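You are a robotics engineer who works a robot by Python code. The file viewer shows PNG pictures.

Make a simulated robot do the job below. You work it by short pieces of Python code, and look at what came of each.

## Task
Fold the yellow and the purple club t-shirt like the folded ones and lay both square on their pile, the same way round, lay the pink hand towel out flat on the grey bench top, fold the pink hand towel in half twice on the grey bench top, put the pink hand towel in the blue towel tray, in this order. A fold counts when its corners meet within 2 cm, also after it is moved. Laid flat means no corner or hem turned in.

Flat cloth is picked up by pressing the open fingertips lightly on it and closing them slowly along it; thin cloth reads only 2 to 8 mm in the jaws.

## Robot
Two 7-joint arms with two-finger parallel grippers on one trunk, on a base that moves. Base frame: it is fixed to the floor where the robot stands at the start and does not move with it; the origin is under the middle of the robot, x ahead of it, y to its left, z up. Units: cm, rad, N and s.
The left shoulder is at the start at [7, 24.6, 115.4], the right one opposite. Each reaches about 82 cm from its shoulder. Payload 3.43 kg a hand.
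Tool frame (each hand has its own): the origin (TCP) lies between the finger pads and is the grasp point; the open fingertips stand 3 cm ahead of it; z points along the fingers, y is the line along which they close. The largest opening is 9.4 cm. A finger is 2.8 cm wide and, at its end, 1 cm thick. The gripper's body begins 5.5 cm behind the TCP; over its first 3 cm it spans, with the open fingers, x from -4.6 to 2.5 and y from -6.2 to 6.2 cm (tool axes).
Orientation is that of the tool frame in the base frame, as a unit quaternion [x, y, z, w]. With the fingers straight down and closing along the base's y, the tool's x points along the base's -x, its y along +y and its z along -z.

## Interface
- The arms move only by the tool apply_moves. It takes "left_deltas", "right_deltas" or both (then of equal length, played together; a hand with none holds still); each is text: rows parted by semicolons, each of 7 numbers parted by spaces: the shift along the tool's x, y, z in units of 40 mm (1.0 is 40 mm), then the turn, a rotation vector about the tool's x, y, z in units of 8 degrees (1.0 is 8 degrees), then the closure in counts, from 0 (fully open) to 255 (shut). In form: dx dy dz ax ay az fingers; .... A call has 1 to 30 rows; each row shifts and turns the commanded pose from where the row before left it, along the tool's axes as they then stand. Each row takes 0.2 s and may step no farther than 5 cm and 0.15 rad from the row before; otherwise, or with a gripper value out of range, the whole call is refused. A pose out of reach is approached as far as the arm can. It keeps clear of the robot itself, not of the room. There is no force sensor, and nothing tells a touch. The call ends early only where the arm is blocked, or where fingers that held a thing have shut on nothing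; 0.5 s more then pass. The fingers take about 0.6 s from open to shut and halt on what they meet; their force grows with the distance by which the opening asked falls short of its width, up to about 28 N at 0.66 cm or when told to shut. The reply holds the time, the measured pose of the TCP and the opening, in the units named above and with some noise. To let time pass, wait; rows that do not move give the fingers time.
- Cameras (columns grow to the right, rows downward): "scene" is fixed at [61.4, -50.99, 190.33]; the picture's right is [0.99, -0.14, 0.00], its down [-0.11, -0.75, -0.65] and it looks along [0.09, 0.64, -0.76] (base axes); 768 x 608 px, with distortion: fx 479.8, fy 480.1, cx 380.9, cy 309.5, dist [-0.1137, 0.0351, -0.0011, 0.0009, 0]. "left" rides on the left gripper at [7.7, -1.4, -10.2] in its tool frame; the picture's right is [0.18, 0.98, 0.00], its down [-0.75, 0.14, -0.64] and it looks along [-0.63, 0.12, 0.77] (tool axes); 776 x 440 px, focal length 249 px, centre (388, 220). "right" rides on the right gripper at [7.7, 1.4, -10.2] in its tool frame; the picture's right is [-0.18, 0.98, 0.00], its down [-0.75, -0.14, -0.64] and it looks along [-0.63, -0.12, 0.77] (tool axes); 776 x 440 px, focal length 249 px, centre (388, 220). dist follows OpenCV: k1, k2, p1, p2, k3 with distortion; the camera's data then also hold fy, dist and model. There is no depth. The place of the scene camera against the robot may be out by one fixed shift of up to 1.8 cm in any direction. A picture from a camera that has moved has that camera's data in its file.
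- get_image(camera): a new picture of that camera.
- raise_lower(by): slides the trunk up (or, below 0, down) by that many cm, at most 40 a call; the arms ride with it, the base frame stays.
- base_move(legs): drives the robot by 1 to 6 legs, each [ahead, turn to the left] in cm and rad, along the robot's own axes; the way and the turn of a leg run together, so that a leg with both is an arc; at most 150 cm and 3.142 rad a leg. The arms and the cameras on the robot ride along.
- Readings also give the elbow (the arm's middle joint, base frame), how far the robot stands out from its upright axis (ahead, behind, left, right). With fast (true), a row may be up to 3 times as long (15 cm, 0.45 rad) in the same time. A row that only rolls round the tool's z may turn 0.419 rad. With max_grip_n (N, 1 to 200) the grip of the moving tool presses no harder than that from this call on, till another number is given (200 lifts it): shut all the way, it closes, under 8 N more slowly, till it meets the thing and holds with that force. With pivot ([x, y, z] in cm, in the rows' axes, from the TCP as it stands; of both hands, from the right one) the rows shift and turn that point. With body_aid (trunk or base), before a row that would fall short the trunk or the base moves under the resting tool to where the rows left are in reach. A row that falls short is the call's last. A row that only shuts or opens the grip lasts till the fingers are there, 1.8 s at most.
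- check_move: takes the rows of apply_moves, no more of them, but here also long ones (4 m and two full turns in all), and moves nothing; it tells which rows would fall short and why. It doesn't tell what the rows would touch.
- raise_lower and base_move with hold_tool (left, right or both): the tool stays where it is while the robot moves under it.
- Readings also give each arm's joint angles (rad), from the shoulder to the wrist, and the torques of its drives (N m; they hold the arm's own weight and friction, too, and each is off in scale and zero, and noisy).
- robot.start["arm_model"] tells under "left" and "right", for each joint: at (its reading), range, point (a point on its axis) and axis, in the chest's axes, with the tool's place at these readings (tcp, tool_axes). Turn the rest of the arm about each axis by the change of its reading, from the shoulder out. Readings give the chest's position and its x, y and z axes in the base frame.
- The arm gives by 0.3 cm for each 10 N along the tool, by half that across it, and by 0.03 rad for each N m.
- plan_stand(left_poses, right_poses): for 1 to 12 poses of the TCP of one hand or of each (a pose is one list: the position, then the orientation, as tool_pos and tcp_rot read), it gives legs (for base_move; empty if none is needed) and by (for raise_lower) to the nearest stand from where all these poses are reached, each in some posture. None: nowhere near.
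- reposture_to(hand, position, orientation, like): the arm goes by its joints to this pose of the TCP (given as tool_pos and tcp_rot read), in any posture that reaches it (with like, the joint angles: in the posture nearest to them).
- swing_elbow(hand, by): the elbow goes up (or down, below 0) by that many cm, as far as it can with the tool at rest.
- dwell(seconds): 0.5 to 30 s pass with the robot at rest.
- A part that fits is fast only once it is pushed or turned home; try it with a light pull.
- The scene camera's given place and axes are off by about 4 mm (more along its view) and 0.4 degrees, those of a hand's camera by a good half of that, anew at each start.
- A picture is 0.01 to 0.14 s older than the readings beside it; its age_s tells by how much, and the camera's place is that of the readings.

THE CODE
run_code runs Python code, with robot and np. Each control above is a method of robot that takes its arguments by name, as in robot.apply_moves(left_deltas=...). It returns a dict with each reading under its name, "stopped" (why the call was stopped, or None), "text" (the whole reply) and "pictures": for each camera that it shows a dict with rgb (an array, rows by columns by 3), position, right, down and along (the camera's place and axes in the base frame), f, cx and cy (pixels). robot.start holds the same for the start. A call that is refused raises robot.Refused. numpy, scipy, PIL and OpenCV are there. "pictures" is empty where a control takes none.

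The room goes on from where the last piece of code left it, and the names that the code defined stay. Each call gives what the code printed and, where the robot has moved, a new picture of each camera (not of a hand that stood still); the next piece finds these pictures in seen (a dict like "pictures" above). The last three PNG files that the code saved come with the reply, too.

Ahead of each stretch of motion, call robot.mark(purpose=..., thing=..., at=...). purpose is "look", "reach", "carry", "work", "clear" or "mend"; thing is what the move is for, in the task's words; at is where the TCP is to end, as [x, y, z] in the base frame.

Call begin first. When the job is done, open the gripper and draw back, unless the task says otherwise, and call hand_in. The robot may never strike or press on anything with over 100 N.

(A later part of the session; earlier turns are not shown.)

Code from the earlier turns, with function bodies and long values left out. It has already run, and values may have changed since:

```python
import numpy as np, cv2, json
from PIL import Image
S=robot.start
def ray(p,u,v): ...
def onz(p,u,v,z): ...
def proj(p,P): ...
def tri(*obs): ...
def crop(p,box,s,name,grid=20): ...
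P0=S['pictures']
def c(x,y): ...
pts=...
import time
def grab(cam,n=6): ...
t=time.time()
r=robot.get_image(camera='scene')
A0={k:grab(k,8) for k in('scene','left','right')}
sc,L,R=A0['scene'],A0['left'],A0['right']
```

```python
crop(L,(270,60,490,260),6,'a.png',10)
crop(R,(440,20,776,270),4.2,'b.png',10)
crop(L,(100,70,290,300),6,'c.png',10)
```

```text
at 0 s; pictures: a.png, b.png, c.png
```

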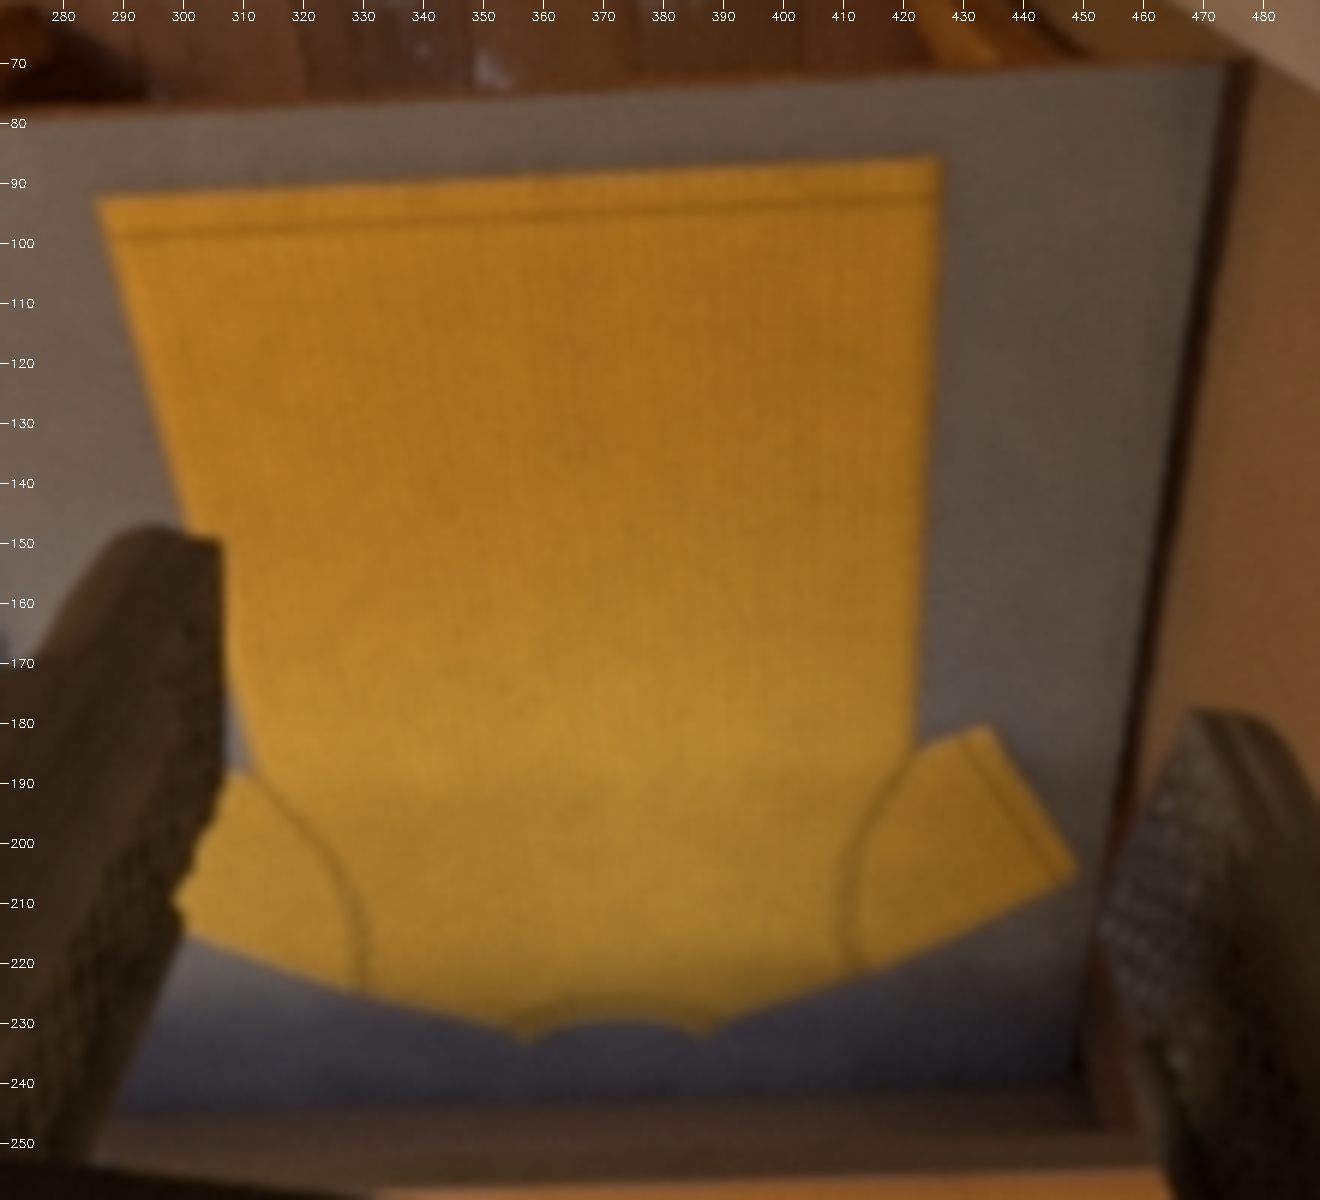

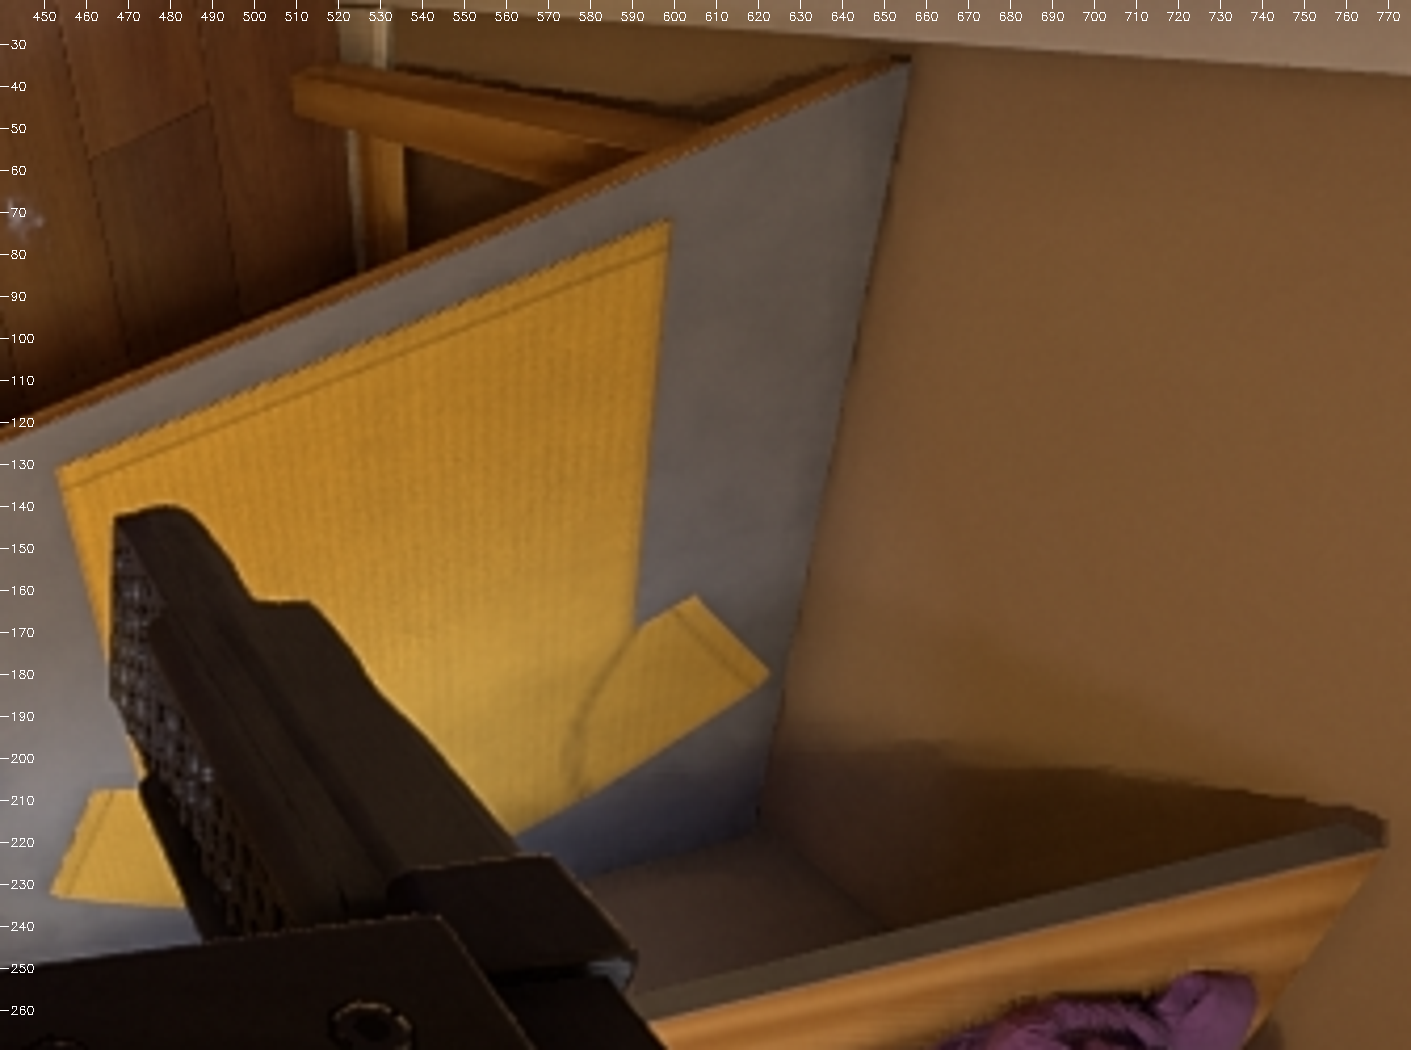

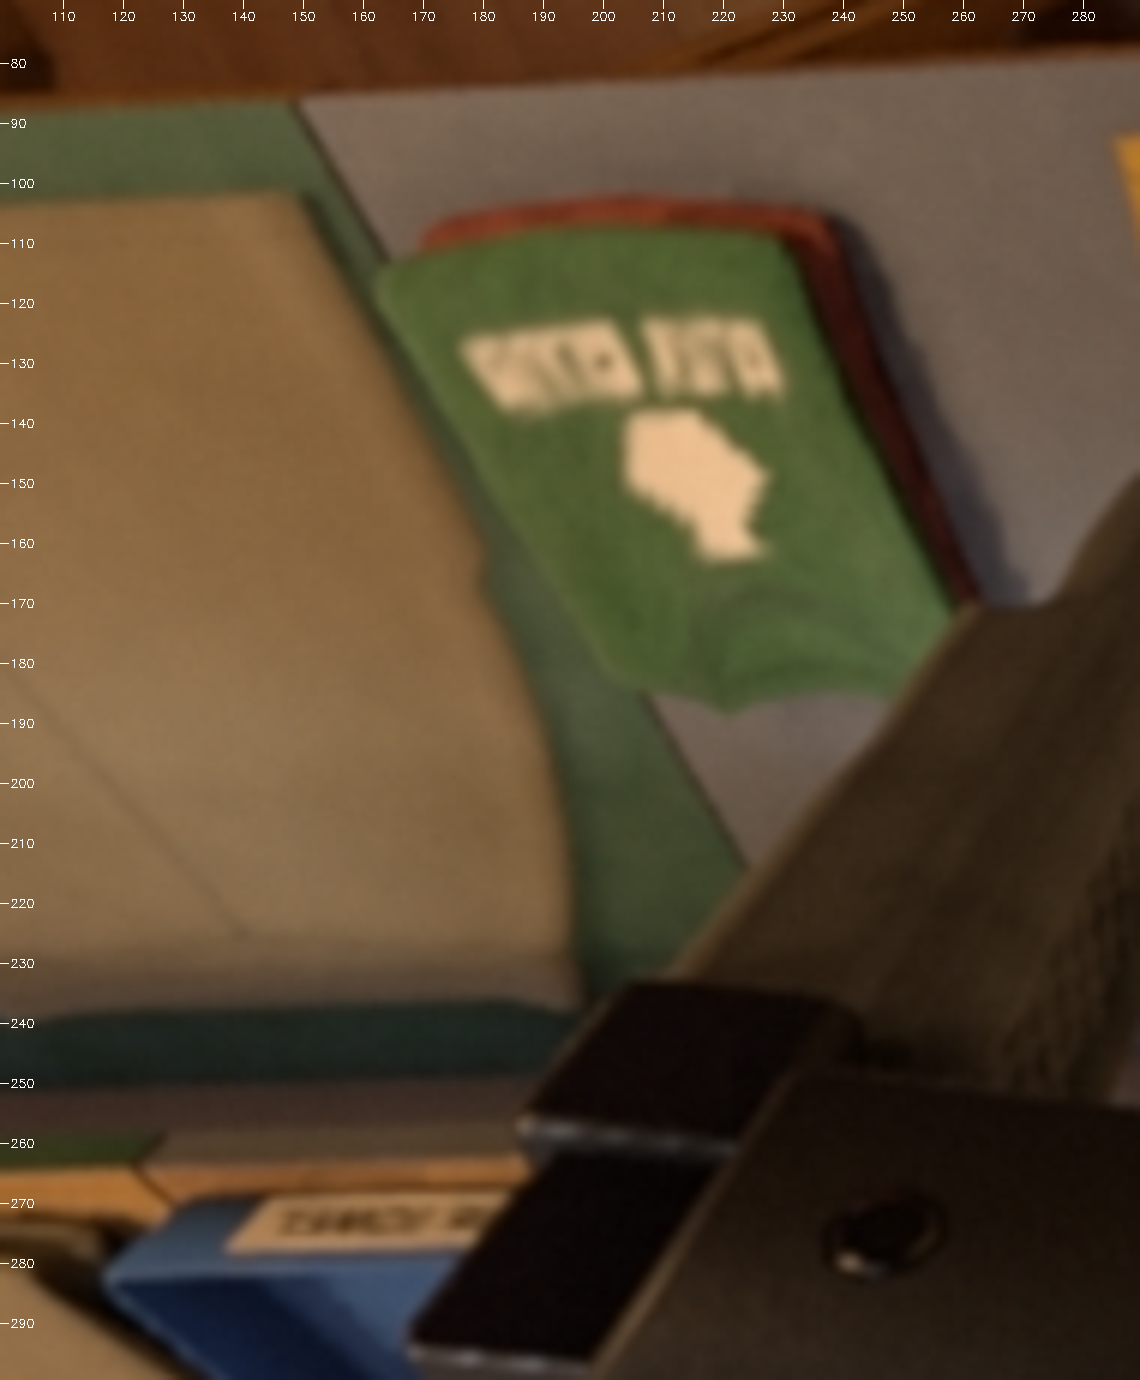

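```python
from scipy.optimize import least_squares
from scipy.spatial.transform import Rotation as Rot, Slerp
def adj(p,c):
    q=dict(p); B=np.array([p['right'],p['down'],p['along']]).T
    q['position']=np.array(p['position'])+B@c[:3]
    B2=B@Rot.from_rotvec(c[3:]).as_matrix()
    q['right'],q['down'],q['along']=B2.T
    return q
obs={ # name:(plane, scene,left,right)
'hemL':('c',(301.3,304.3),(426.5,85.5),(599.3,71.7)),
'hemR':('c',(336.5,400.3),(285.2,92.3),(452.5,131)),
'slLlow':('c',(379.8,272.8),(434,180.2),(605.2,161)),
'slLup':('c',(400.5,253.2),(449.3,204.5),(623,180)),
'pitL':('c',(388,279.5),(422,184.7),(590.5,169)),
'slRup':('c',(479.5,386.3),None,(451.3,232.7)),
'slRlow':('c',(436.3,379.3),None,(461,207.5)),
'bFL':('b',(284.5,283),(473.5,70.3),(656,34.5)),
'bFR':('b',(370.8,527.8),(149,86),(341.2,166.8)),
'shFL':('s',(365,175),None,(768,221)),
'shFR':('s',(513.7,417.3),(122.5,263.5),None),
'dot':(None,(397,468.7),(200,129.7),(383.3,187.7)),
'neckR':(None,(474.5,454.5),(221,188.3),(395.5,231.3)),
'neckL':(None,(455,419),None,(424,222)),
}
names=list(obs)
known=[([34.39,-6.96,132.23],(169.5,351)),([37.19,-6.96,132.23],(187,349.5)),([43.02,32.64,133.17],(241,184.3)),([45.82,32.64,133.17],(253.7,183.3))]
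cams=[sc,L,R]
X0=[tri(*[(cams[i],*o) for i,o in enumerate(obs[n][1:]) if o])[0] for n in names]
def res(x):
    cs=[adj(cams[i],x[6*i:6*i+6]) for i in range(3)]; zb,zs=x[18:20]; X=x[20:].reshape(-1,3); r=[]
    r+=list(x[:3]/1.2)+list(x[3:6]/0.005)
    for i in(1,2): r+=list(x[6*i:6*i+3]/.2)+list(x[6*i+3:6*i+6]/0.004)
    for n,P in zip(names,X):
        pl=obs[n][0]
        if pl: r.append((P[2]-{'b':zb,'c':zb+.3,'s':zs}[pl])/.05)
        for i,o in enumerate(obs[n][1:]):
            if o: r+=list((proj(cs[i],P)-o)/.5)
    for P,o in known: r+=list((proj(cs[0],P)-o)/1.2)
    return np.array(r)
s=least_squares(res,np.r_[np.zeros(18),75,108,np.ravel(X0)])
x=s.x; print(x[:18].reshape(3,6).round(4),x[18:20],s.cost)
cov=np.linalg.inv(s.jac.T@s.jac); print(np.sqrt(np.diag(cov))[18:23])
for n,P in zip(names,x[20:].reshape(-1,3)): print(n,P.round(2))
print(res(x)[-8:]*1.2)
CAL={'scene':x[:6],'left':x[6:12],'right':x[12:18]}
XP=dict(zip(names,x[20:].reshape(-1,3)))
```

```text
[[-1.0506e+00  8.0770e-01  3.0510e-01 -7.8000e-03 -3.7000e-03  1.7000e-03]
 [ 3.3400e-02 -1.1300e-01 -1.2250e-01  3.2000e-03  3.0000e-04  3.0000e-04]
 [ 1.0740e-01  1.2590e-01 -8.6500e-02 -3.9000e-03  5.6000e-03  2.9000e-03]] [ 75.90316107 109.76881586] 11.003958223824453
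[0.45485795 0.28864246 0.2115735  0.33470695 0.45659055]
hemL [48.82 49.02 76.21]
hemR [56.93 13.64 76.2 ]
slLlow [74.94 59.15 76.2 ]
slLup [83.29 67.31 76.21]
pitL [77.17 55.72 76.2 ]
slRup [96.05 12.32 76.2 ]
slRlow [84.73 16.13 76.21]
bFL [43.49 59.41 75.9 ]
bFR [ 61.84 -20.44  75.9 ]
shFL [ 71.82  65.88 109.77]
shFR [ 90.02 -13.92 109.77]
dot [69.7  -8.64 79.25]
neckR [88.87 -7.83 78.93]
neckL [86.51  2.48 78.73]
[-0.27024548  0.16209755  0.73605895 -0.34911555 -1.4408781  -0.24435672
 -0.30692688 -0.63917312]
at 0 s; pictures: none, as the robot has not moved
```

```python
O=XP['bFR'].copy(); O[2]=0
ev=XP['bFL']-XP['bFR']; ev[2]=0; BW=np.linalg.norm(ev); ev/=BW; eu=np.array([ev[1],-ev[0],0]); ez=np.array([0,0,1.])
RB=np.array([eu,ev,ez]).T; TH=np.arctan2(eu[1],eu[0]); ZB=75.9; ZS=109.8
def W(p): return O+np.asarray(p,float)@RB.T      # bench->base
def B(p): return (np.asarray(p,float)-O)@RB      # base->bench
print(TH,BW,B([0,0,0]))
def cal(p,cam): return adj(p,CAL[cam])
def top(p,z,ur=(-8,64),vr=(-6,88),s=12,name=None,grid=5,marks=(),gain=1.0):
    us=np.arange(ur[1],ur[0],-1/s); vs=np.arange(vr[1],vr[0],-1/s)
    U,V=np.meshgrid(us,vs,indexing='ij')
    uv=proj(p,W(np.stack([U,V,np.full_like(U,z)],-1))).astype(np.float32)
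    a=cv2.remap(p['rgb'],uv[...,0],uv[...,1],cv2.INTER_CUBIC)
    a=np.clip(a*gain,0,255).astype(np.uint8)
    if grid:
        b=a.copy()
        for u in range(int(np.ceil(ur[0]/grid))*grid,int(ur[1])+1,grid):
            y=int(round((ur[1]-u)*s)); cv2.line(b,(0,y),(b.shape[1],y),(255,255,255),1); cv2.putText(a,'u%d'%u,(2,y-2),0,0.45,(255,255,255),1)
        for v in range(int(np.ceil(vr[0]/grid))*grid,int(vr[1])+1,grid):
            x=int(round((vr[1]-v)*s)); cv2.line(b,(x,0),(x,b.shape[0]),(255,255,255),1); cv2.putText(a,'v%d'%v,(x+2,12),0,0.45,(255,255,255),1)
        a=cv2.addWeighted(a,.82,b,.18,0)
    for m in marks: cv2.circle(a,(int((vr[1]-m[1])*s),int((ur[1]-m[0])*s)),4,(255,0,0),1)
    if name: Image.fromarray(a).save(name)
    return a
sc,L,R=[cal(A0[k],k) for k in('scene','left','right')]
top(L,76.2,name='a.png',gain=1.3); top(sc,79.2,(-2,36),(-4,30),28,name='b.png',gain=1.4); top(sc,ZS+.5,(22,66),(-4,88),14,name='c.png',gain=1.3)
for n in XP: print(n,B(XP[n]).round(1))
for n,q in dict(neckR=(357,233.5),neckL=(387.5,232.5),neckmid=(372,229.5),shR=(330,224.7),shL=(412.5,222),backL=(448,242),back2=(300,244.5)).items(): print(n,B(onz(L,*q,76.2)).round(1))
```

```text
0.22584642538023386 81.9273830911246 [-55.69362295  33.76492      0.        ]
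hemL [ 2.9 70.6 76.2]
hemR [ 2.8 34.3 76.2]
slLlow [30.6 74.6 76.2]
slLup [40.6 80.7 76.2]
pitL [32.  70.8 76.2]
slRup [40.7 24.3 76.2]
slRlow [30.5 30.5 76.2]
bFL [ 0.  81.9 75.9]
bFR [ 0.   0.  75.9]
shFL [ 29.1  81.9 109.8]
shFR [ 28.9   0.  109.8]
dot [10.3  9.7 79.3]
neckR [29.2  6.2 78.9]
neckL [29.2 16.8 78.7]
neckR [53.  46.8 76.2]
neckL [53.  58.5 76.2]
neckmid [51.2 52.7 76.2]
shR [48.1 37.2 76.2]
shL [48.1 68.  76.2]
backL [59.1 82.2 76.2]
back2 [58.  23.2 76.2]
at 0 s; pictures: a.png, b.png, c.png
```

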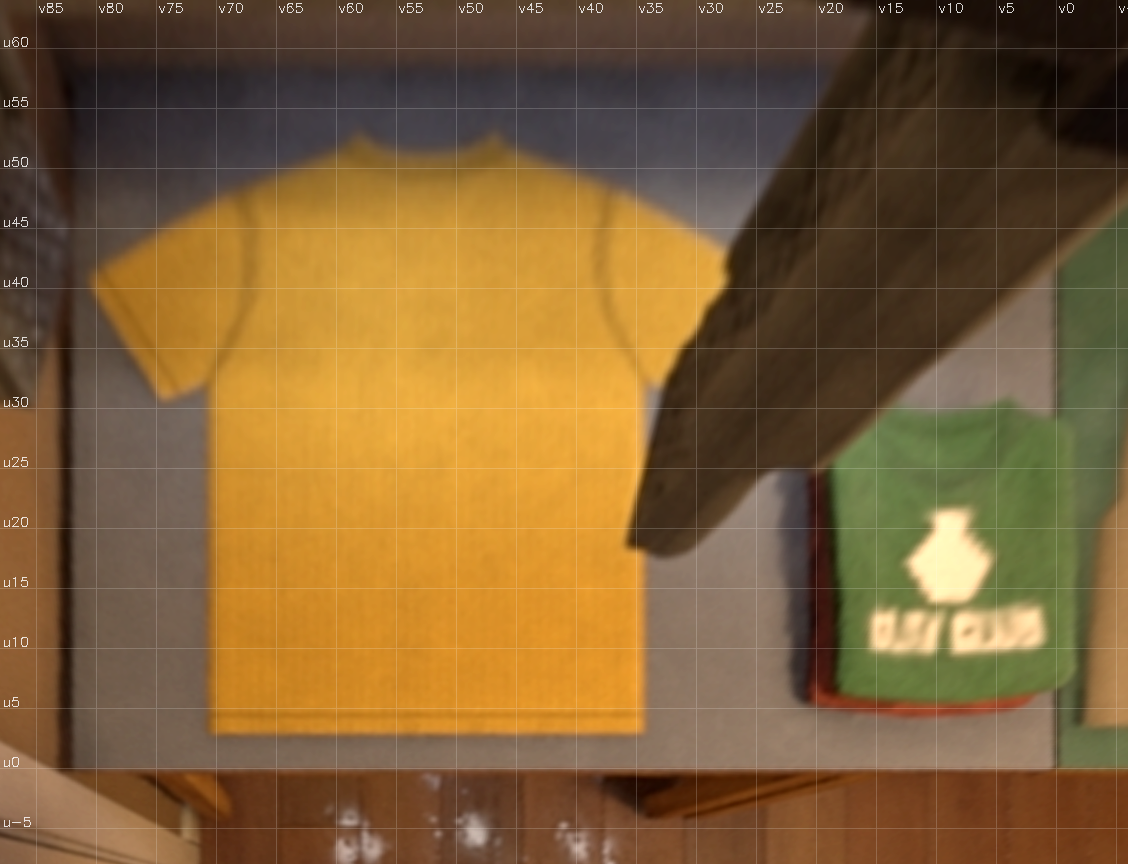

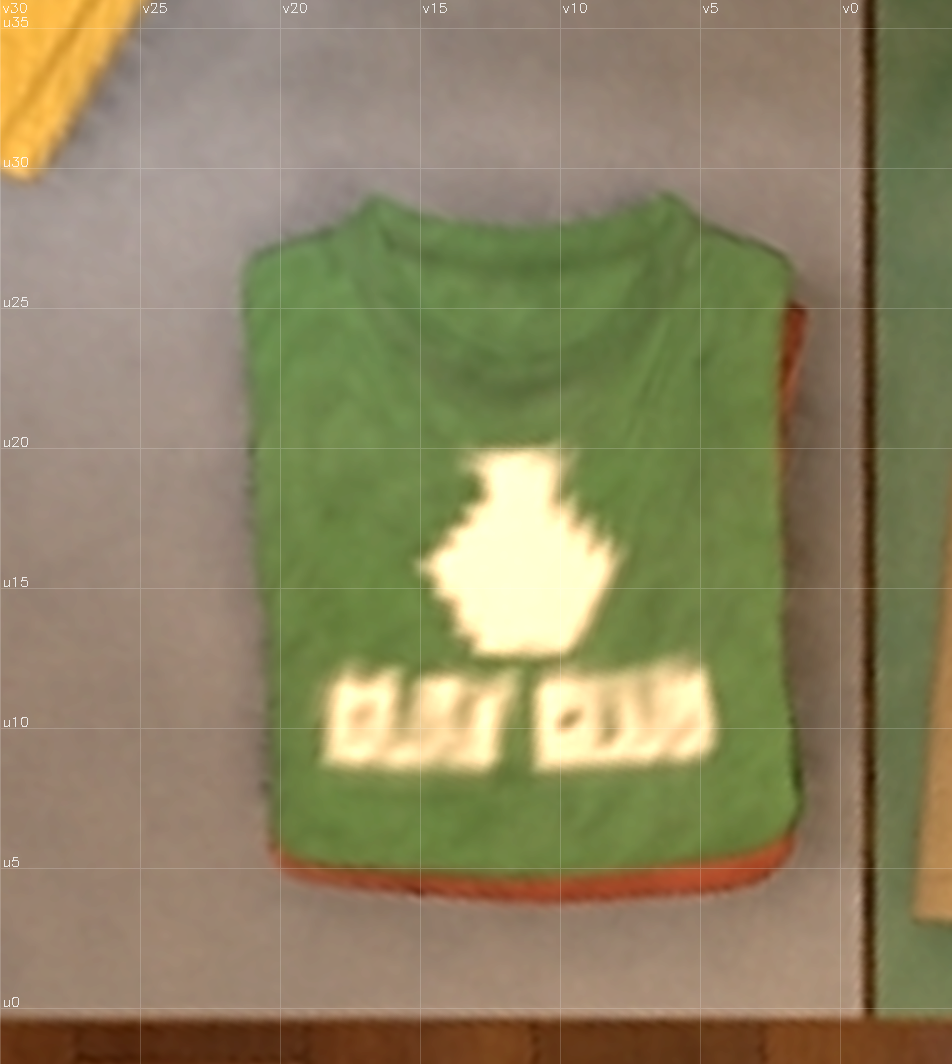

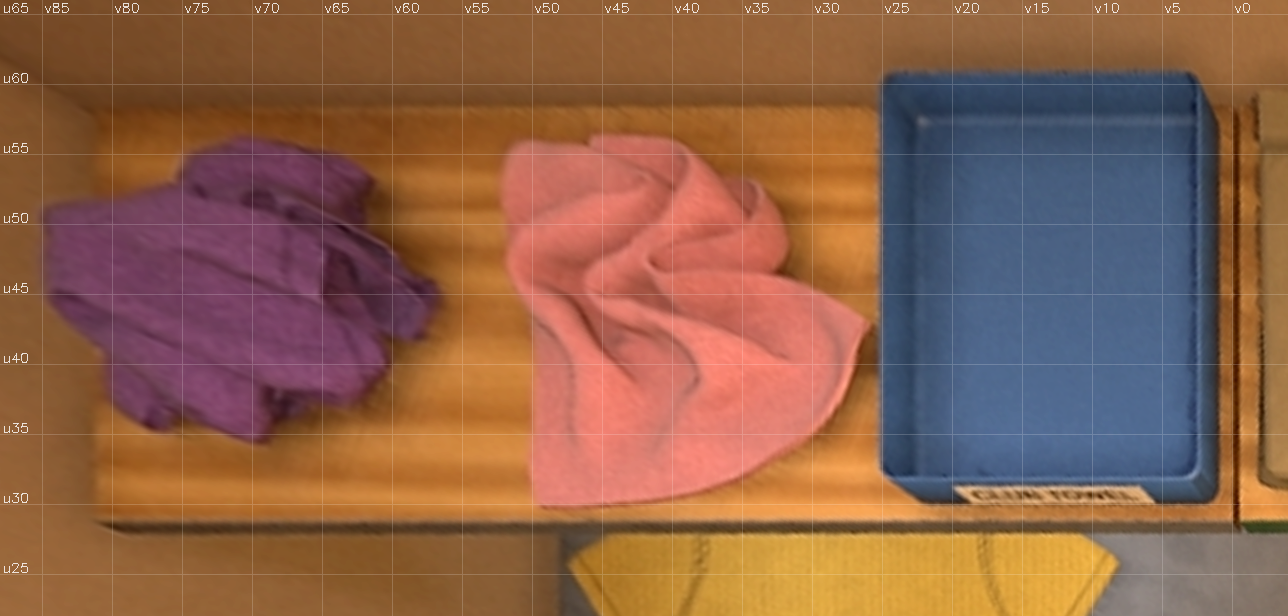

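```python
AM=S['arm_model']
def fk(h,q):
    m=AM[h]; Rm=np.eye(3); t=np.zeros(3); pts=[];axs=[]
    for i in range(7):
        p=np.array(m['point'][i]); a=np.array(m['axis'][i]); a=a/np.linalg.norm(a)
        pts.append(Rm@p+t); axs.append(Rm@a)
        Ri=Rot.from_rotvec(a*(q[i]-m['at'][i])).as_matrix()
        t=Rm@(p-Ri@p)+t; Rm=Rm@Ri
    return Rm@np.array(m['tcp'])+t, Rm@np.array(m['tool_axes']).T, np.array(pts), np.array(axs)
for h in('left','right'):
    p,Rm,pts,axs=fk(h,np.zeros(7)); print(h,p.round(1),Rm.round(2).tolist()); print(np.c_[pts.round(1),axs.round(2)])
print('door handle',B(tri((sc,228,240),(L,552,3))[0]), [B(onz(sc,188,250,z)).round(1) for z in(95,100,105,110)],[B(onz(sc,232,240,z)).round(1) for z in(95,100,105,110)])
print('floor wall',B(onz(sc,310,398,0)),B(onz(sc,200,428,0)))
print('legs',B(onz(R,510,40,0)),B(onz(R,358,112,0)),B(onz(R,370,107,0)))
print('base',[onz(sc,*q,z).round(1) for q in((262,497),(263,560),(222,466)) for z in (10,20,30)])
Image.fromarray(A0['scene']['rgb']).crop((0,0,400,608)).resize((900,1368),Image.BICUBIC).save('a.png')
```

```text
left [  7.   24.6 -81.4] [[-1.0, 0.0, 0.0], [0.0, 1.0, 0.0], [-0.0, 0.0, -1.0]]
[[  7.    17.7    0.     0.    -1.    -0.  ]
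 [  7.    24.6    0.     1.     0.     0.  ]
 [  7.    24.6   -8.7   -0.    -0.     1.  ]
 [  4.    24.6  -28.9    0.     1.     0.  ]
 [  7.    24.6  -39.6   -0.    -0.     1.  ]
 [  7.    24.6  -62.4   -0.    -0.87   0.5 ]
 [  7.    24.6  -67.9   -0.    -0.     1.  ]]
right [  7.  -24.6 -81.4] [[-1.0, -0.0, 0.0], [-0.0, 1.0, 0.0], [-0.0, 0.0, -1.0]]
[[  7.   -17.7    0.     0.    -1.    -0.  ]
 [  7.   -24.6    0.    -1.    -0.    -0.  ]
 [  7.   -24.6   -8.7    0.     0.    -1.  ]
 [  4.   -24.6  -28.9    0.     1.     0.  ]
 [  7.   -24.6  -39.6    0.     0.    -1.  ]
 [  7.   -24.6  -62.4    0.    -0.87  -0.5 ]
 [  7.   -24.6  -67.9    0.     0.    -1.  ]]
door handle [-12.55343468  87.15020221  94.64      ] [array([-25.2,  86.7,  95. ]), array([-24.3,  80.6, 100. ]), array([-23.5,  74.4, 105. ]), array([-22.6,  68.3, 110. ])] [array([-12.1,  86.2,  95. ]), array([-11.9,  80. , 100. ]), array([-11.7,  73.9, 105. ]), array([-11.5,  67.8, 110. ])]
floor wall [-0.44866686 82.58482704  0.        ] [-50.03114105  84.96011286   0.        ]
legs [ 4.9591518  77.53932565  0.        ] [ 4.92902763 -4.11802691  0.        ] [5.25166907 3.18777331 0.        ]
base [array([23.6, 13.8, 10. ]), array([25.6, 10.2, 20. ]), array([27.7,  6.6, 30. ]), array([23.9, -8.8, 10. ]), array([ 25.9, -11.2,  20. ]), array([ 27.9, -13.6,  30. ]), array([ 7.7, 28. , 10. ]), array([10.7, 23.6, 20. ]), array([13.6, 19.2, 30. ])]
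at 0 s; pictures: a.png
```

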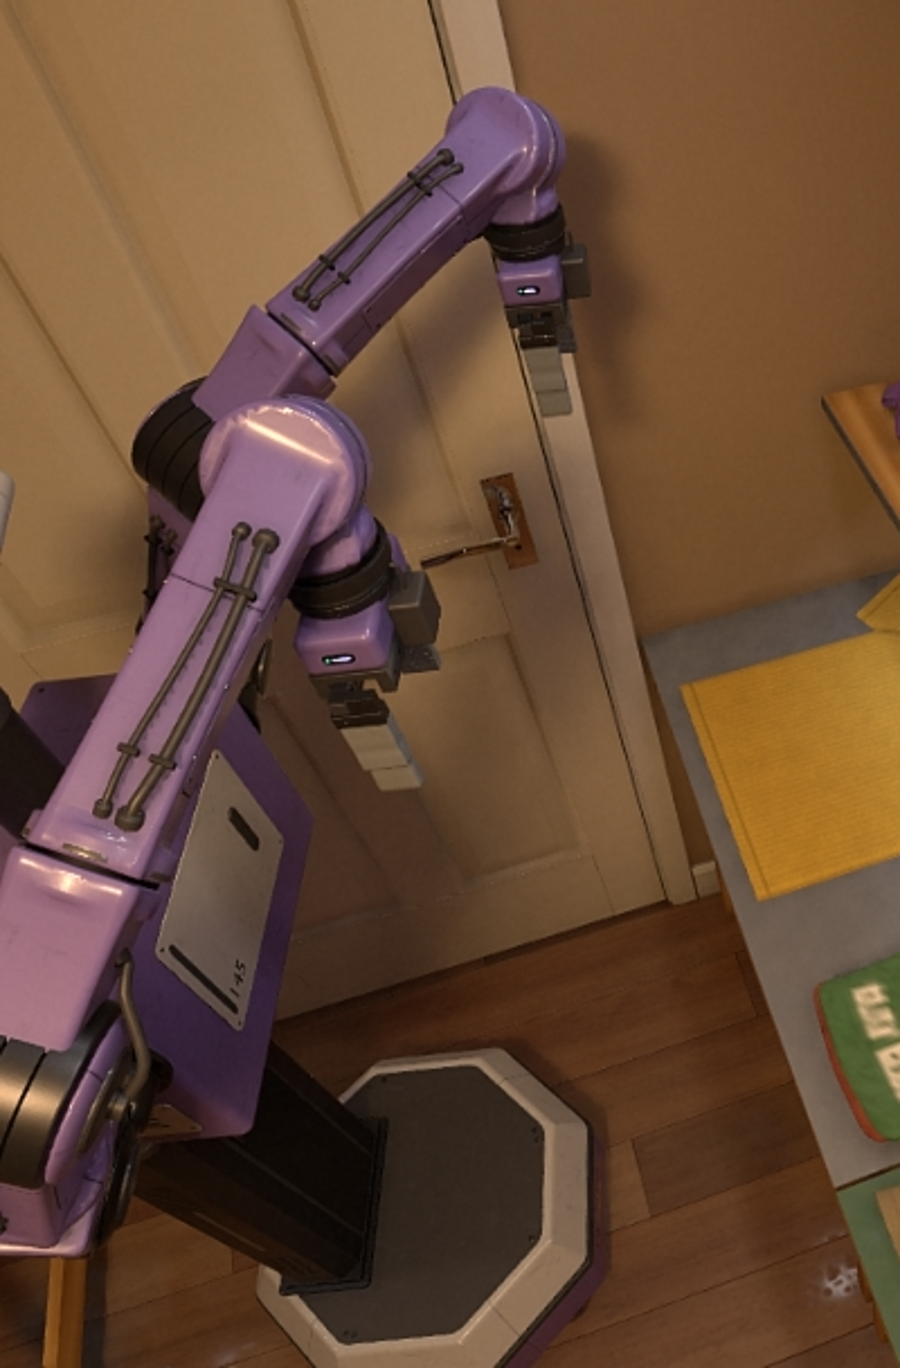

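```python
ST=dict(S)
def upd(r):
    global ST
    for k,v in r.items():
        if k!='pictures': ST[k]=v
    return r
def pose(h):  # bench frame
    return B(ST[h+'_tool_pos']), RB.T@Rot.from_quat(ST[h+'_tcp_rot']).as_matrix()
def wpose(p,Rm): return list(map(float,W(p)))+list(map(float,Rot.from_matrix(RB@Rm).as_quat()))
D0=np.diag([-1.,1,-1])
def ori(yaw=0,tilt=0,roll=0,side=0):
    # yaw about z; tilt: fingers swing forward (about the closing axis); roll about tool z; side: fingers swing to the left
    return Rot.from_euler('z',yaw,degrees=True).as_matrix()@Rot.from_euler('x',side,degrees=True).as_matrix()@Rot.from_euler('y',-tilt,degrees=True).as_matrix()@D0@Rot.from_euler('z',roll,degrees=True).as_matrix()
print(ori(0,45).round(2),ori(0,0,0,30)[:,2])
def row(p0,R0,p1,R1,g):
    d=R0.T@(p1-p0)/4; a=np.degrees(Rot.from_matrix(R0.T@R1).as_rotvec())/8
    return ' '.join('%.4f'%x for x in np.r_[d,a])+' %d'%round(g)
p,Rm=pose('left'); print(p)
r=robot.check_move(left_deltas=row(p,Rm,np.array([-10,50,100.]),ori(-13,30),0)); print(r)
print(robot.plan_stand(left_poses=[wpose([38,76,79],ori(30,45))],right_poses=[wpose([5,68,79],ori(0,20))]))
print([a for a in dir(robot) if not a.startswith('_')])
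```

```text
[[-0.71  0.    0.71]
 [ 0.    1.    0.  ]
 [-0.71  0.   -0.71]] [ 0.         0.5       -0.8660254]
[ -3.8161438   61.18424087 136.17      ]
{'stopped': None, 'text': "left hand would fall short: row 1 (row 1: the arm would meet the robot's body; short by 30.1 cm and 0.401 rad; the last pose is in reach with the trunk moved by -10.0 cm; with body_aid the robot looks for a place from which the rows are in reach)", 'left hand would fall short': "row 1 (row 1: the arm would meet the robot's body; short by 30.1 cm and 0.401 rad; the last pose is in reach with the trunk moved by -10.0 cm; with body_aid the robot looks for a place from which the rows are in reach)", 'pictures': {}}
{'stopped': None, 'text': 'legs: [[0.0, 0.644], [37.5, 0.0], [0.0, -0.382]]\nby: 0.0', 'legs': [[0.0, 0.644], [37.5, 0.0], [0.0, -0.382]], 'by': 0.0, 'pictures': {}}
['Refused', 'start']
at 0 s; pictures: scene
```

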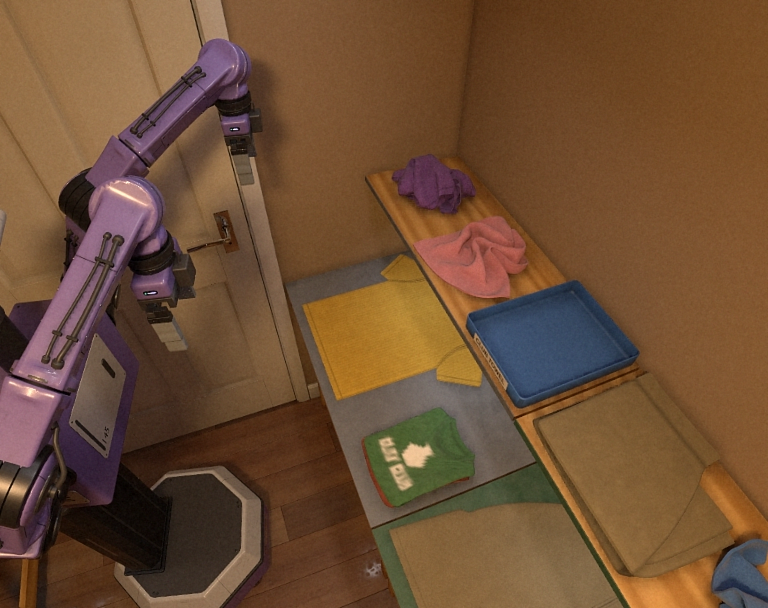

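```python
class Arm:
    def __init__(s,h):
        s.h=h; p,Rm,pts,axs=fk(h,np.zeros(7)); s.p0,s.R0,s.pts,s.axs=p,Rm,pts,axs
        s.K=[np.array([[0,-a[2],a[1]],[a[2],0,-a[0]],[-a[1],a[0],0]]) for a in axs]; s.K2=[k@k for k in s.K]
        s.lo,s.hi=np.array(AM[h]['range']).T; s.sg=1 if h=='left' else -1
    def fk(s,q):
        Rm=np.eye(3); t=np.zeros(3); P=np.empty((7,3)); A=np.empty((7,3)); I=np.eye(3)
        for i in range(7):
            p=s.pts[i]; P[i]=Rm@p+t; A[i]=Rm@s.axs[i]
            Rm=Rm@(I+np.sin(q[i])*s.K[i]+(1-np.cos(q[i]))*s.K2[i]); t=P[i]-Rm@p
        return Rm@s.p0+t,Rm@s.R0,P,A
    def swivel(s,P):
        a=P[5]-P[1]; a/=np.linalg.norm(a); e=P[3]-P[1]; e-=a*(e@a)
        d=np.array([-.3,0,-1.]); d-=a*(d@a); d/=np.linalg.norm(d); o=np.cross(a,d)*s.sg
        return np.arctan2(e@o,e@d)
    def ik(s,p,Rm,q,sw=None,n=60):
        q=np.array(q,float)
        for it in range(n):
            pp,RR,P,A=s.fk(q); M=Rm@RR.T
            e=np.r_[(p-pp)/30,Rot.from_matrix(M).as_rotvec()]
            J=np.vstack([np.cross(A,pp-P).T/30,A.T])
            if sw is not None:
                s0=s.swivel(P); g=np.zeros(7)
                for i in range(4):
                    P2=P.copy()
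                    for j in(3,5):
                        if j>i: P2[j]=P[j]+np.cross(A[i],P[j]-P[i])*1e-4
                    g[i]=(s.swivel(P2)-s0)/1e-4
                J=np.vstack([J,g*.3]); e=np.r_[e,.3*((sw-s0+np.pi)%(2*np.pi)-np.pi)]
            if np.abs(e).max()<3e-4: break
            dq=J.T@np.linalg.solve(J@J.T+1e-4*np.eye(len(e)),e)
            act=((q<=s.lo+1e-6)&(dq<0))|((q>=s.hi-1e-6)&(dq>0))
            if act.any():
                J[:,act]=0; dq=J.T@np.linalg.solve(J@J.T+1e-4*np.eye(len(e)),e)
            m=np.abs(dq).max()
            q=np.clip(q+dq*min(1,.4/m if m>0 else 1),s.lo,s.hi)
        return q,float(np.abs(e[:6]).max()*30)
    def sols(s,p,Rm,sw):
        out=[]
        for j6 in(1.5,-1.5):
            for j5 in(-2,0,2):
                for j7 in(-2,2):
                    q,e=s.ik(p,Rm,[.5,.3,0,1.2,j5,j6,j7],sw,80)
                    if e<.1 and abs(s.swivel(s.fk(q)[2])-sw)<.05 and not any(np.abs(q-o).max()<.1 for o in out): out.append(q)
        return sorted(out,key=lambda q:-s.margin(q))
    def margin(s,q): return float(np.minimum(q-s.lo,s.hi-q).min())
    def spheres(s,q,op=4):
        p,Rm,P,A=s.fk(q); Sh,E,Wr=P[1],P[3],P[5]
        c=[(Sh,6.5),(Sh+(E-Sh)*.33,5.5),(Sh+(E-Sh)*.66,5.5),(E,6.3)]+[(P[4]+(Wr-P[4])*t,4.6) for t in(0,.25,.5,.75)]+[(Wr,5.5)]
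        for l,r in(((0,0,-13.5),4.6),((-1,3,-8),3.3),((-1,-3,-8),3.3),((-3.5,0,-11),2.5),((7.7,-1.4*s.sg,-10.2),2.3),((0,op/2+.8,-3),1.8),((0,-op/2-.8,-3),1.8)):
            c.append((p+Rm@np.array(l),r))
        return np.array([x[0] for x in c]),np.array([x[1] for x in c])
ARM={h:Arm(h) for h in('left','right')}
SN=['sh','ua1','ua2','elbow','fa0','fa1','fa2','fa3','wrist','flange','body+','body-','box','cam','f+','f-']
def chest(st=None):
    if st is None:
        Rc=RB.T@np.array(ST['chest axes']).T; return B(ST['chest position']),Rc
    return np.array([st[0],st[1],st[3]],float),Rot.from_euler('z',st[2],degrees=True).as_matrix()
BOX={'bench':([0,-200,71],[60,82,75.9]),'shelf':([29,-200,107.6],[60,82,109.8]),'wall':([-200,82.4,0],[100,120,300]),'frame':([-11,80.5,0],[-2,90,300]),'handle':([-26,75.5,97],[-9,90,107]),'back':([58.4,-200,0],[90,100,300]),'pile':([4,1.5,70],[29,21,79.3]),'tray':([30,1,109],[58,23,114.5])}
def sdbox(c,lo,hi):
    d=np.maximum(np.array(lo)-c,c-np.array(hi)); return np.linalg.norm(np.maximum(d,0),axis=-1)+np.minimum(d.max(-1),0)
def clear(qs,st=None):
    c0,Rc=chest(st); out={}; sp={}
    for h,q in qs.items():
        c,r=ARM[h].spheres(q); d=(sdbox(c,[-12,-16,-28],[12,16,6])-r)[3:]; out[h[0]+':chest']=(d.min(),SN[3+d.argmin()])
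        c=c0+c@Rc.T; sp[h]=(c,r)
        for n,(lo,hi) in BOX.items():
            d=sdbox(c,lo,hi)-r
            if n in('bench','pile'): d=d[:-2]
            out[h[0]+':'+n]=(d.min(),SN[d.argmin()])
    if len(sp)==2:
        (a,ra),(b,rb)=sp['left'],sp['right']; d=np.linalg.norm(a[:,None]-b[None],axis=-1)-ra[:,None]-rb[None]; i,j=np.unravel_index(d.argmin(),d.shape); out['arms']=(d.min(),SN[i]+'/'+SN[j])
    return out
def worst(o,n=4): return [(k,round(float(v[0]),1),v[1]) for k,v in sorted(o.items(),key=lambda kv:kv[1][0])[:n]]
def toc(p,Rm,st=None):
    c0,Rc=chest(st); return Rc.T@(np.asarray(p,float)-c0),Rc.T@Rm
qs={h:np.array(ST[h+'_joint angles']) for h in ARM}
print(worst(clear(qs)),[np.degrees(ARM[h].swivel(ARM[h].fk(qs[h])[2])) for h in ARM],chest())
t=time.time()
st=(-32,38,0,112)
for h,p,Rm in(('left',[36,66,79],ori(0,45)),('left',[36,66,79],ori(0,45,180)),('right',[36,28,79],ori(0,45)),('right',[36,28,79],ori(0,45,180)),('left',[5,36,79],ori(0,20)),('left',[5,36,79],ori(0,20,180))):
    for sw in(.3,1.2):
        print(h,p,sw,[q.round(2).tolist() for q in ARM[h].sols(*toc(p,Rm,st),sw)])
print(time.time()-t)
```

```text
[('arms', 13.3, 'elbow/cam'), ('l:frame', 13.3, 'body+'), ('l:wall', 15.2, 'body+'), ('l:chest', 15.3, 'elbow')] [np.float64(-151.60802077570304), np.float64(151.8706170848237)] (array([-55.67189153,  33.77018742, 115.41      ]), array([[ 9.74604915e-01,  2.23931373e-01,  1.19853629e-04],
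       [-2.23931373e-01,  9.74604915e-01,  7.50673542e-05],
       [-1.00000000e-04, -1.00000000e-04,  1.00000000e+00]]))
left [36, 66, 79] 0.3 []
left [36, 66, 79] 1.2 [[0.82, 0.76, 2.1, 1.4, -2.34, -0.95, 1.02], [0.82, 0.76, 2.1, 1.4, 0.3, 0.95, -2.63]]
left [36, 66, 79] 0.3 []
left [36, 66, 79] 1.2 [[0.83, 0.76, 2.1, 1.4, -2.34, -0.95, -2.12], [0.83, 0.76, 2.1, 1.4, 0.3, 0.95, 0.51]]
right [36, 28, 79] 0.3 []
right [36, 28, 79] 1.2 [[0.95, 0.38, 1.93, 1.29, 0.01, 1.19, -2.42], [0.95, 0.38, 1.93, 1.29, -2.48, -1.19, 1.37]]
right [36, 28, 79] 0.3 []
right [36, 28, 79] 1.2 [[0.95, 0.38, 1.93, 1.29, 0.01, 1.19, 0.72], [0.95, 0.38, 1.93, 1.29, -2.48, -1.19, -1.77]]
left [5, 36, 79] 0.3 [[0.1, -0.0, 2.26, 2.01, -2.48, -2.34, 1.67]]
left [5, 36, 79] 1.2 [[0.83, 0.33, 1.7, 2.01, -1.87, -2.14, 2.25], [0.83, 0.33, 1.7, 2.01, -0.21, 2.14, -2.37]]
left [5, 36, 79] 0.3 [[0.1, -0.0, 2.26, 2.01, -2.48, -2.34, -1.47], [0.1, -0.0, 2.26, 2.01, -1.07, 2.34, -0.06]]
left [5, 36, 79] 1.2 [[0.83, 0.33, 1.7, 2.01, -1.87, -2.14, -0.89], [0.83, 0.33, 1.7, 2.01, -0.21, 2.14, 0.78]]
5.611945629119873
at 0 s; pictures: none, as the robot has not moved
```

```python
def tcp(tip,Rm): return np.asarray(tip,float)-3*Rm[:,2]
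def foldpath(a,b,h,y0,y1,tilt,roll,s0,s1,n=6,z=76.5):
    out=[]
    for t in np.linspace(0,1,n+1):
        c=(1-np.cos(np.pi*t))/2; p=np.r_[np.array(a)*(1-c)+np.array(b)*c,z+h*np.sin(np.pi*t)]
        Rm=ori(y0+(y1-y0)*c,tilt,roll,s0+(s1-s0)*c); out.append((tcp(p,Rm),Rm))
    return out
def track(h,path,q,st):
    Q=[];E=0
    for p,Rm in path:
        q,e=ARM[h].ik(*toc(p,Rm,st),q,None,25); Q.append(q); E=max(E,e)
    return Q,E
def cands(h,path,st,sws=(1.4,2.0,2.6,3.1)):
    out=[]
    for sw in sws:
        if np.linalg.norm(ARM[h].pts[1]-toc(path[0][0]-19*path[0][1][:,2],path[0][1],st)[0])>62: break
        p,Rm=toc(*path[0],st); ss=[]
        for j5,j6,j7 in((1.5,1.5,0),(-1.5,-1.5,0),(1.5,-1.5,0),(-1.5,1.5,0)):
            q,e=ARM[h].ik(p,Rm,[1.3,.3,(3.14-sw)*.8,1.2,j5,j6,j7],sw,40)
            if e<.1 and not any(np.abs(q-o).max()<.1 for o in ss): ss.append(q)
        for q in ss:
            Q,E=track(h,path,q,st)
            if E<.1:
                cl=min(min(v[0] for k,v in clear({h:x},st).items() if 'bench' not in k) for x in Q)
                out.append((cl,min(ARM[h].margin(x) for x in Q),sw,Q))
    return out
def pair(cl,cr,st):
    best=None
    for a in cl:
        for b in cr:
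            d=min(clear({'left':x,'right':y},st)['arms'][0] for x,y in zip(a[3],b[3]))
            sc_=min(d,a[0],b[0],20*a[1],20*b[1])
            if best is None or sc_>best[0]: best=(sc_,d,a,b)
    return best
def show(b): return None if b is None else (round(b[0],1),round(b[1],1),[(round(x[0],1),round(x[1],2),x[2]) for x in b[2:]])
t=time.time()
for st in[(-30,38,0,115),(-29,42,0,115),(-29,42,-13,115),(-29,46,-13,115),(-28,38,12,112)]:
    RF=foldpath((37.6,28.5),(37.6,57.5),9,-20,10,45,180,0,-20); RN=foldpath((5.5,36.3),(5.5,49.7),4.5,0,0,25,180,0,-25)
    LF=foldpath((37.6,76.5),(37.6,47.5),9,25,-20,45,180,0,20); LN=foldpath((5.5,68.7),(5.5,55.3),4.5,0,0,25,180,15,20)
    print(st,'R:Lfar',show(pair(cands('left',RF,st),cands('right',RN,st),st)),'R:Rfar',show(pair(cands('left',RN,st),cands('right',RF,st),st)),'L:Lfar',show(pair(cands('left',LF,st),cands('right',LN,st),st)),time.time()-t)
```

```text
(-30, 38, 0, 115) R:Lfar (np.float64(0.2), np.float64(7.2), [(np.float64(0.2), 0.14, 2.6), (np.float64(8.7), 0.06, 1.4)]) R:Rfar None L:Lfar None 2.257120370864868
(-29, 42, 0, 115) R:Lfar (np.float64(-0.4), np.float64(7.1), [(np.float64(-0.4), 0.03, 2.6), (np.float64(7.7), 0.19, 1.4)]) R:Rfar None L:Lfar (0.0, np.float64(6.3), [(np.float64(3.4), 0.0, 3.1), (np.float64(7.6), 0.04, 1.4)]) 4.348465442657471
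(-29, 42, -13, 115) R:Lfar (0.4, np.float64(7.6), [(np.float64(2.8), 0.08, 3.1), (np.float64(4.6), 0.02, 1.4)]) R:Rfar None L:Lfar None 6.300117492675781
(-29, 46, -13, 115) R:Lfar (0.2, np.float64(7.6), [(np.float64(3.5), 0.01, 3.1), (np.float64(4.4), 0.11, 1.4)]) R:Rfar None L:Lfar None 9.174750566482544
(-28, 38, 12, 112) R:Lfar (np.float64(-4.2), np.float64(4.7), [(np.float64(-4.2), 0.06, 1.4), (np.float64(5.8), 0.13, 1.4)]) R:Rfar (np.float64(-7.9), np.float64(5.6), [(np.float64(-7.9), 0.09, 2.6), (np.float64(4.0), 0.05, 1.4)]) L:Lfar (0.0, np.float64(5.7), [(np.float64(3.4), 0.0, 3.1), (np.float64(7.6), 0.11, 1.4)]) 12.054252862930298
at 0 s; pictures: none, as the robot has not moved
```

```python
def rep(h,path,st,sws):
    for c_ in sorted(cands(h,path,st,sws),key=lambda c:-min(c[0],20*c[1]))[:2]:
        Q=np.array(c_[3]); m=np.minimum(Q-ARM[h].lo,ARM[h].hi-Q).min(0)
        w=min((worst({k:v for k,v in clear({h:x},st).items() if 'bench' not in k},1)[0] for x in Q),key=lambda a:a[1])
        print('   ',h,'sw',c_[2],w,'lim j%d %.2f'%(m.argmin()+1,m.min()),Q[0].round(2),Q[-1].round(2))
RF=foldpath((37.6,28.5),(37.6,57.5),8,-20,5,45,180,0,-15); RN=foldpath((5.5,36.3),(5.5,49.7),4.5,0,0,25,180,0,-20)
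LF=foldpath((37.6,76.5),(37.6,47.5),8,25,-20,45,180,0,15); LN=foldpath((5.5,68.7),(5.5,55.3),4.5,0,0,25,180,10,25)
for st in[(-29,43,-8,115),(-29,43,-8,108),(-29,43,5,110),(-29,45,0,108)]:
    print(st)
    for n,h,pa,sws in(('RF','left',RF,(1.8,2.2,2.6)),('RN','right',RN,(1.2,1.6,2.)),('LF','left',LF,(2.2,2.6,3.)),('LN','right',LN,(1.,1.4,1.8))):
        print('  ',n); rep(h,pa,st,sws)
```

```text
(-29, 43, -8, 115)
   RF
    left sw 2.6 ('l:wall', -1.4, 'elbow') lim j2 0.21 [ 1.59 -0.19  0.63  1.    0.85  0.59  1.58] [1.74 0.59 0.6  1.63 0.11 0.7  2.27]
    left sw 2.6 ('l:wall', -1.7, 'elbow') lim j5 0.20 [ 1.59 -0.19  0.63  1.   -1.99 -0.59 -1.26] [ 1.73  0.6   0.62  1.63 -2.67 -0.7  -0.54]
   RN
    right sw 1.2 ('r:chest', 5.6, 'wrist') lim j2 0.20 [ 0.74  0.53  1.62  2.19 -0.31  1.96  0.79] [ 0.97 -0.21  1.37  1.55 -0.35  2.42  0.64]
    right sw 1.6 ('r:chest', 5.6, 'wrist') lim j2 0.15 [ 1.16  0.48  1.27  2.19 -2.05 -1.77 -0.86] [ 1.15 -0.25  1.25  1.56 -1.55 -2.24 -0.65]
   LF
    left sw 3.0 ('l:wall', 3.4, 'f-') lim j2 0.17 [ 1.94  0.27 -0.03  1.59 -2.4  -0.58 -0.2 ] [ 1.9  -0.24  0.1   1.5  -2.47 -0.54 -0.52]
    left sw 3.0 ('l:wall', 3.4, 'f-') lim j2 0.15 [ 1.94  0.27 -0.03  1.59  0.44  0.58  2.64] [ 1.9  -0.25  0.09  1.5   0.39  0.53  2.37]
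   LN
(-29, 43, -8, 108)
   RF
    left sw 2.6 ('l:wall', -3.2, 'elbow') lim j2 0.27 [ 1.78 -0.13  0.7   1.18  0.94  0.65  1.49] [1.95 0.65 0.58 1.78 0.3  0.71 2.1 ]
    left sw 2.6 ('l:wall', -3.4, 'elbow') lim j2 0.27 [ 1.78 -0.13  0.7   1.18 -1.87 -0.65 -1.32] [ 1.94  0.66  0.59  1.78 -2.48 -0.71 -0.69]
   RN
    right sw 1.2 ('r:chest', 5.6, 'wrist') lim j2 0.18 [ 0.81  0.5   1.73  2.31 -0.32  2.22  0.63] [ 1.14 -0.22  1.44  1.67 -0.32  2.62  0.53]
    right sw 1.6 ('r:chest', 5.6, 'wrist') lim j2 0.14 [ 1.25  0.5   1.4   2.31 -1.8  -1.93 -0.8 ] [ 1.38 -0.27  1.31  1.67 -1.28 -2.3  -0.55]
   LF
    left sw 3.0 ('l:handle', 2.6, 'sh') lim j2 0.17 [ 2.17  0.25 -0.08  1.73  0.57  0.51  2.54] [ 2.12 -0.23  0.14  1.65  0.49  0.47  2.31]
    left sw 3.0 ('l:handle', 2.6, 'sh') lim j2 0.19 [ 2.17  0.25 -0.08  1.73 -2.31 -0.51 -0.34] [ 2.12 -0.22  0.15  1.65 -2.4  -0.47 -0.62]
   LN
(-29, 43, 5, 110)
   RF
    left sw 2.2 ('l:wall', -4.1, 'elbow') lim j2 0.01 [ 1.42 -0.39  1.    0.65 -1.81 -0.69 -1.87] [ 1.64  0.42  0.93  1.48 -2.35 -0.68 -1.03]
    left sw 2.2 ('l:wall', -4.4, 'elbow') lim j2 0.01 [ 1.42 -0.39  1.    0.65  0.97  0.69  0.92] [1.62 0.43 0.95 1.48 0.44 0.69 1.73]
   RN
    right sw 1.2 ('r:chest', 7.0, 'wrist') lim j4 0.06 [ 0.71  0.75  1.74  2.44 -0.39  2.2   0.8 ] [ 1.11 -0.    1.44  1.81 -0.4   2.72  0.61]
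    right sw 1.6 ('r:chest', 7.0, 'wrist') lim j4 0.06 [ 1.24  0.73  1.3   2.45 -0.01  1.94  1.26] [ 1.37 -0.06  1.27  1.81  0.19  2.32  1.08]
   LF
    left sw 3.0 ('l:handle', 1.5, 'sh') lim j2 0.05 [ 1.98  0.06  0.13  1.44 -2.03 -0.48 -0.68] [ 1.94 -0.35  0.29  1.32 -2.14 -0.41 -1.06]
    left sw 3.0 ('l:handle', 1.5, 'sh') lim j2 0.02 [1.98 0.06 0.13 1.44 0.87 0.48 2.21] [ 1.95 -0.38  0.26  1.32  0.79  0.39  1.92]
   LN
    right sw 1.4 ('r:handle', 6.0, 'wrist') lim j2 0.11 [ 1.04 -0.29  1.52  1.44 -1.94 -1.89 -0.67] [ 0.98  0.34  1.49  2.13 -2.24 -1.66 -0.63]
    right sw 1.4 ('r:handle', 6.0, 'wrist') lim j2 0.11 [ 1.04 -0.29  1.52  1.44 -0.01  1.89  1.25] [ 0.9   0.35  1.55  2.13 -0.15  1.69  1.43]
(-29, 45, 0, 108)
   RF
    left sw 2.6 ('l:wall', -1.3, 'elbow') lim j2 0.01 [ 1.64 -0.39  0.72  0.81 -1.6  -0.62 -1.67] [ 1.91  0.33  0.59  1.61 -2.39 -0.61 -0.66]
    left sw 2.6 ('l:wall', -1.6, 'elbow') lim j2 0.01 [ 1.64 -0.39  0.72  0.82  1.22  0.62  1.15] [1.9  0.34 0.61 1.61 0.44 0.62 2.14]
   RN
    right sw 1.2 ('r:chest', 7.7, 'wrist') lim j4 0.05 [ 0.73  0.73  1.79  2.46 -0.34  2.22  0.7 ] [ 1.16 -0.02  1.45  1.85 -0.38  2.73  0.56]
    right sw 1.6 ('r:chest', 7.7, 'wrist') lim j4 0.05 [1.26 0.73 1.36 2.46 0.05 1.93 1.16] [ 1.42 -0.08  1.29  1.85  0.21  2.32  1.03]
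   LF
    left sw 3.0 ('l:handle', -0.5, 'sh') lim j2 0.06 [2.09 0.11 0.09 1.58 0.82 0.52 2.28] [ 2.05 -0.35  0.25  1.44  0.81  0.41  1.97]
    left sw 3.0 ('l:handle', -0.5, 'sh') lim j2 0.08 [ 2.09  0.11  0.09  1.58 -2.05 -0.52 -0.59] [ 2.04 -0.32  0.27  1.44 -2.11 -0.44 -1.  ]
   LN
    right sw 1.4 ('r:handle', 6.0, 'wrist') lim j2 0.09 [ 1.06 -0.31  1.53  1.5  -1.9  -1.93 -0.7 ] [ 0.98  0.33  1.54  2.16 -2.19 -1.67 -0.72]
    right sw 1.4 ('r:pile', 5.4, 'elbow') lim j2 0.09 [ 1.06 -0.31  1.53  1.5  -0.01  1.93  1.19] [ 0.9   0.33  1.6   2.16 -0.11  1.71  1.33]
at 0 s; pictures: none, as the robot has not moved
```

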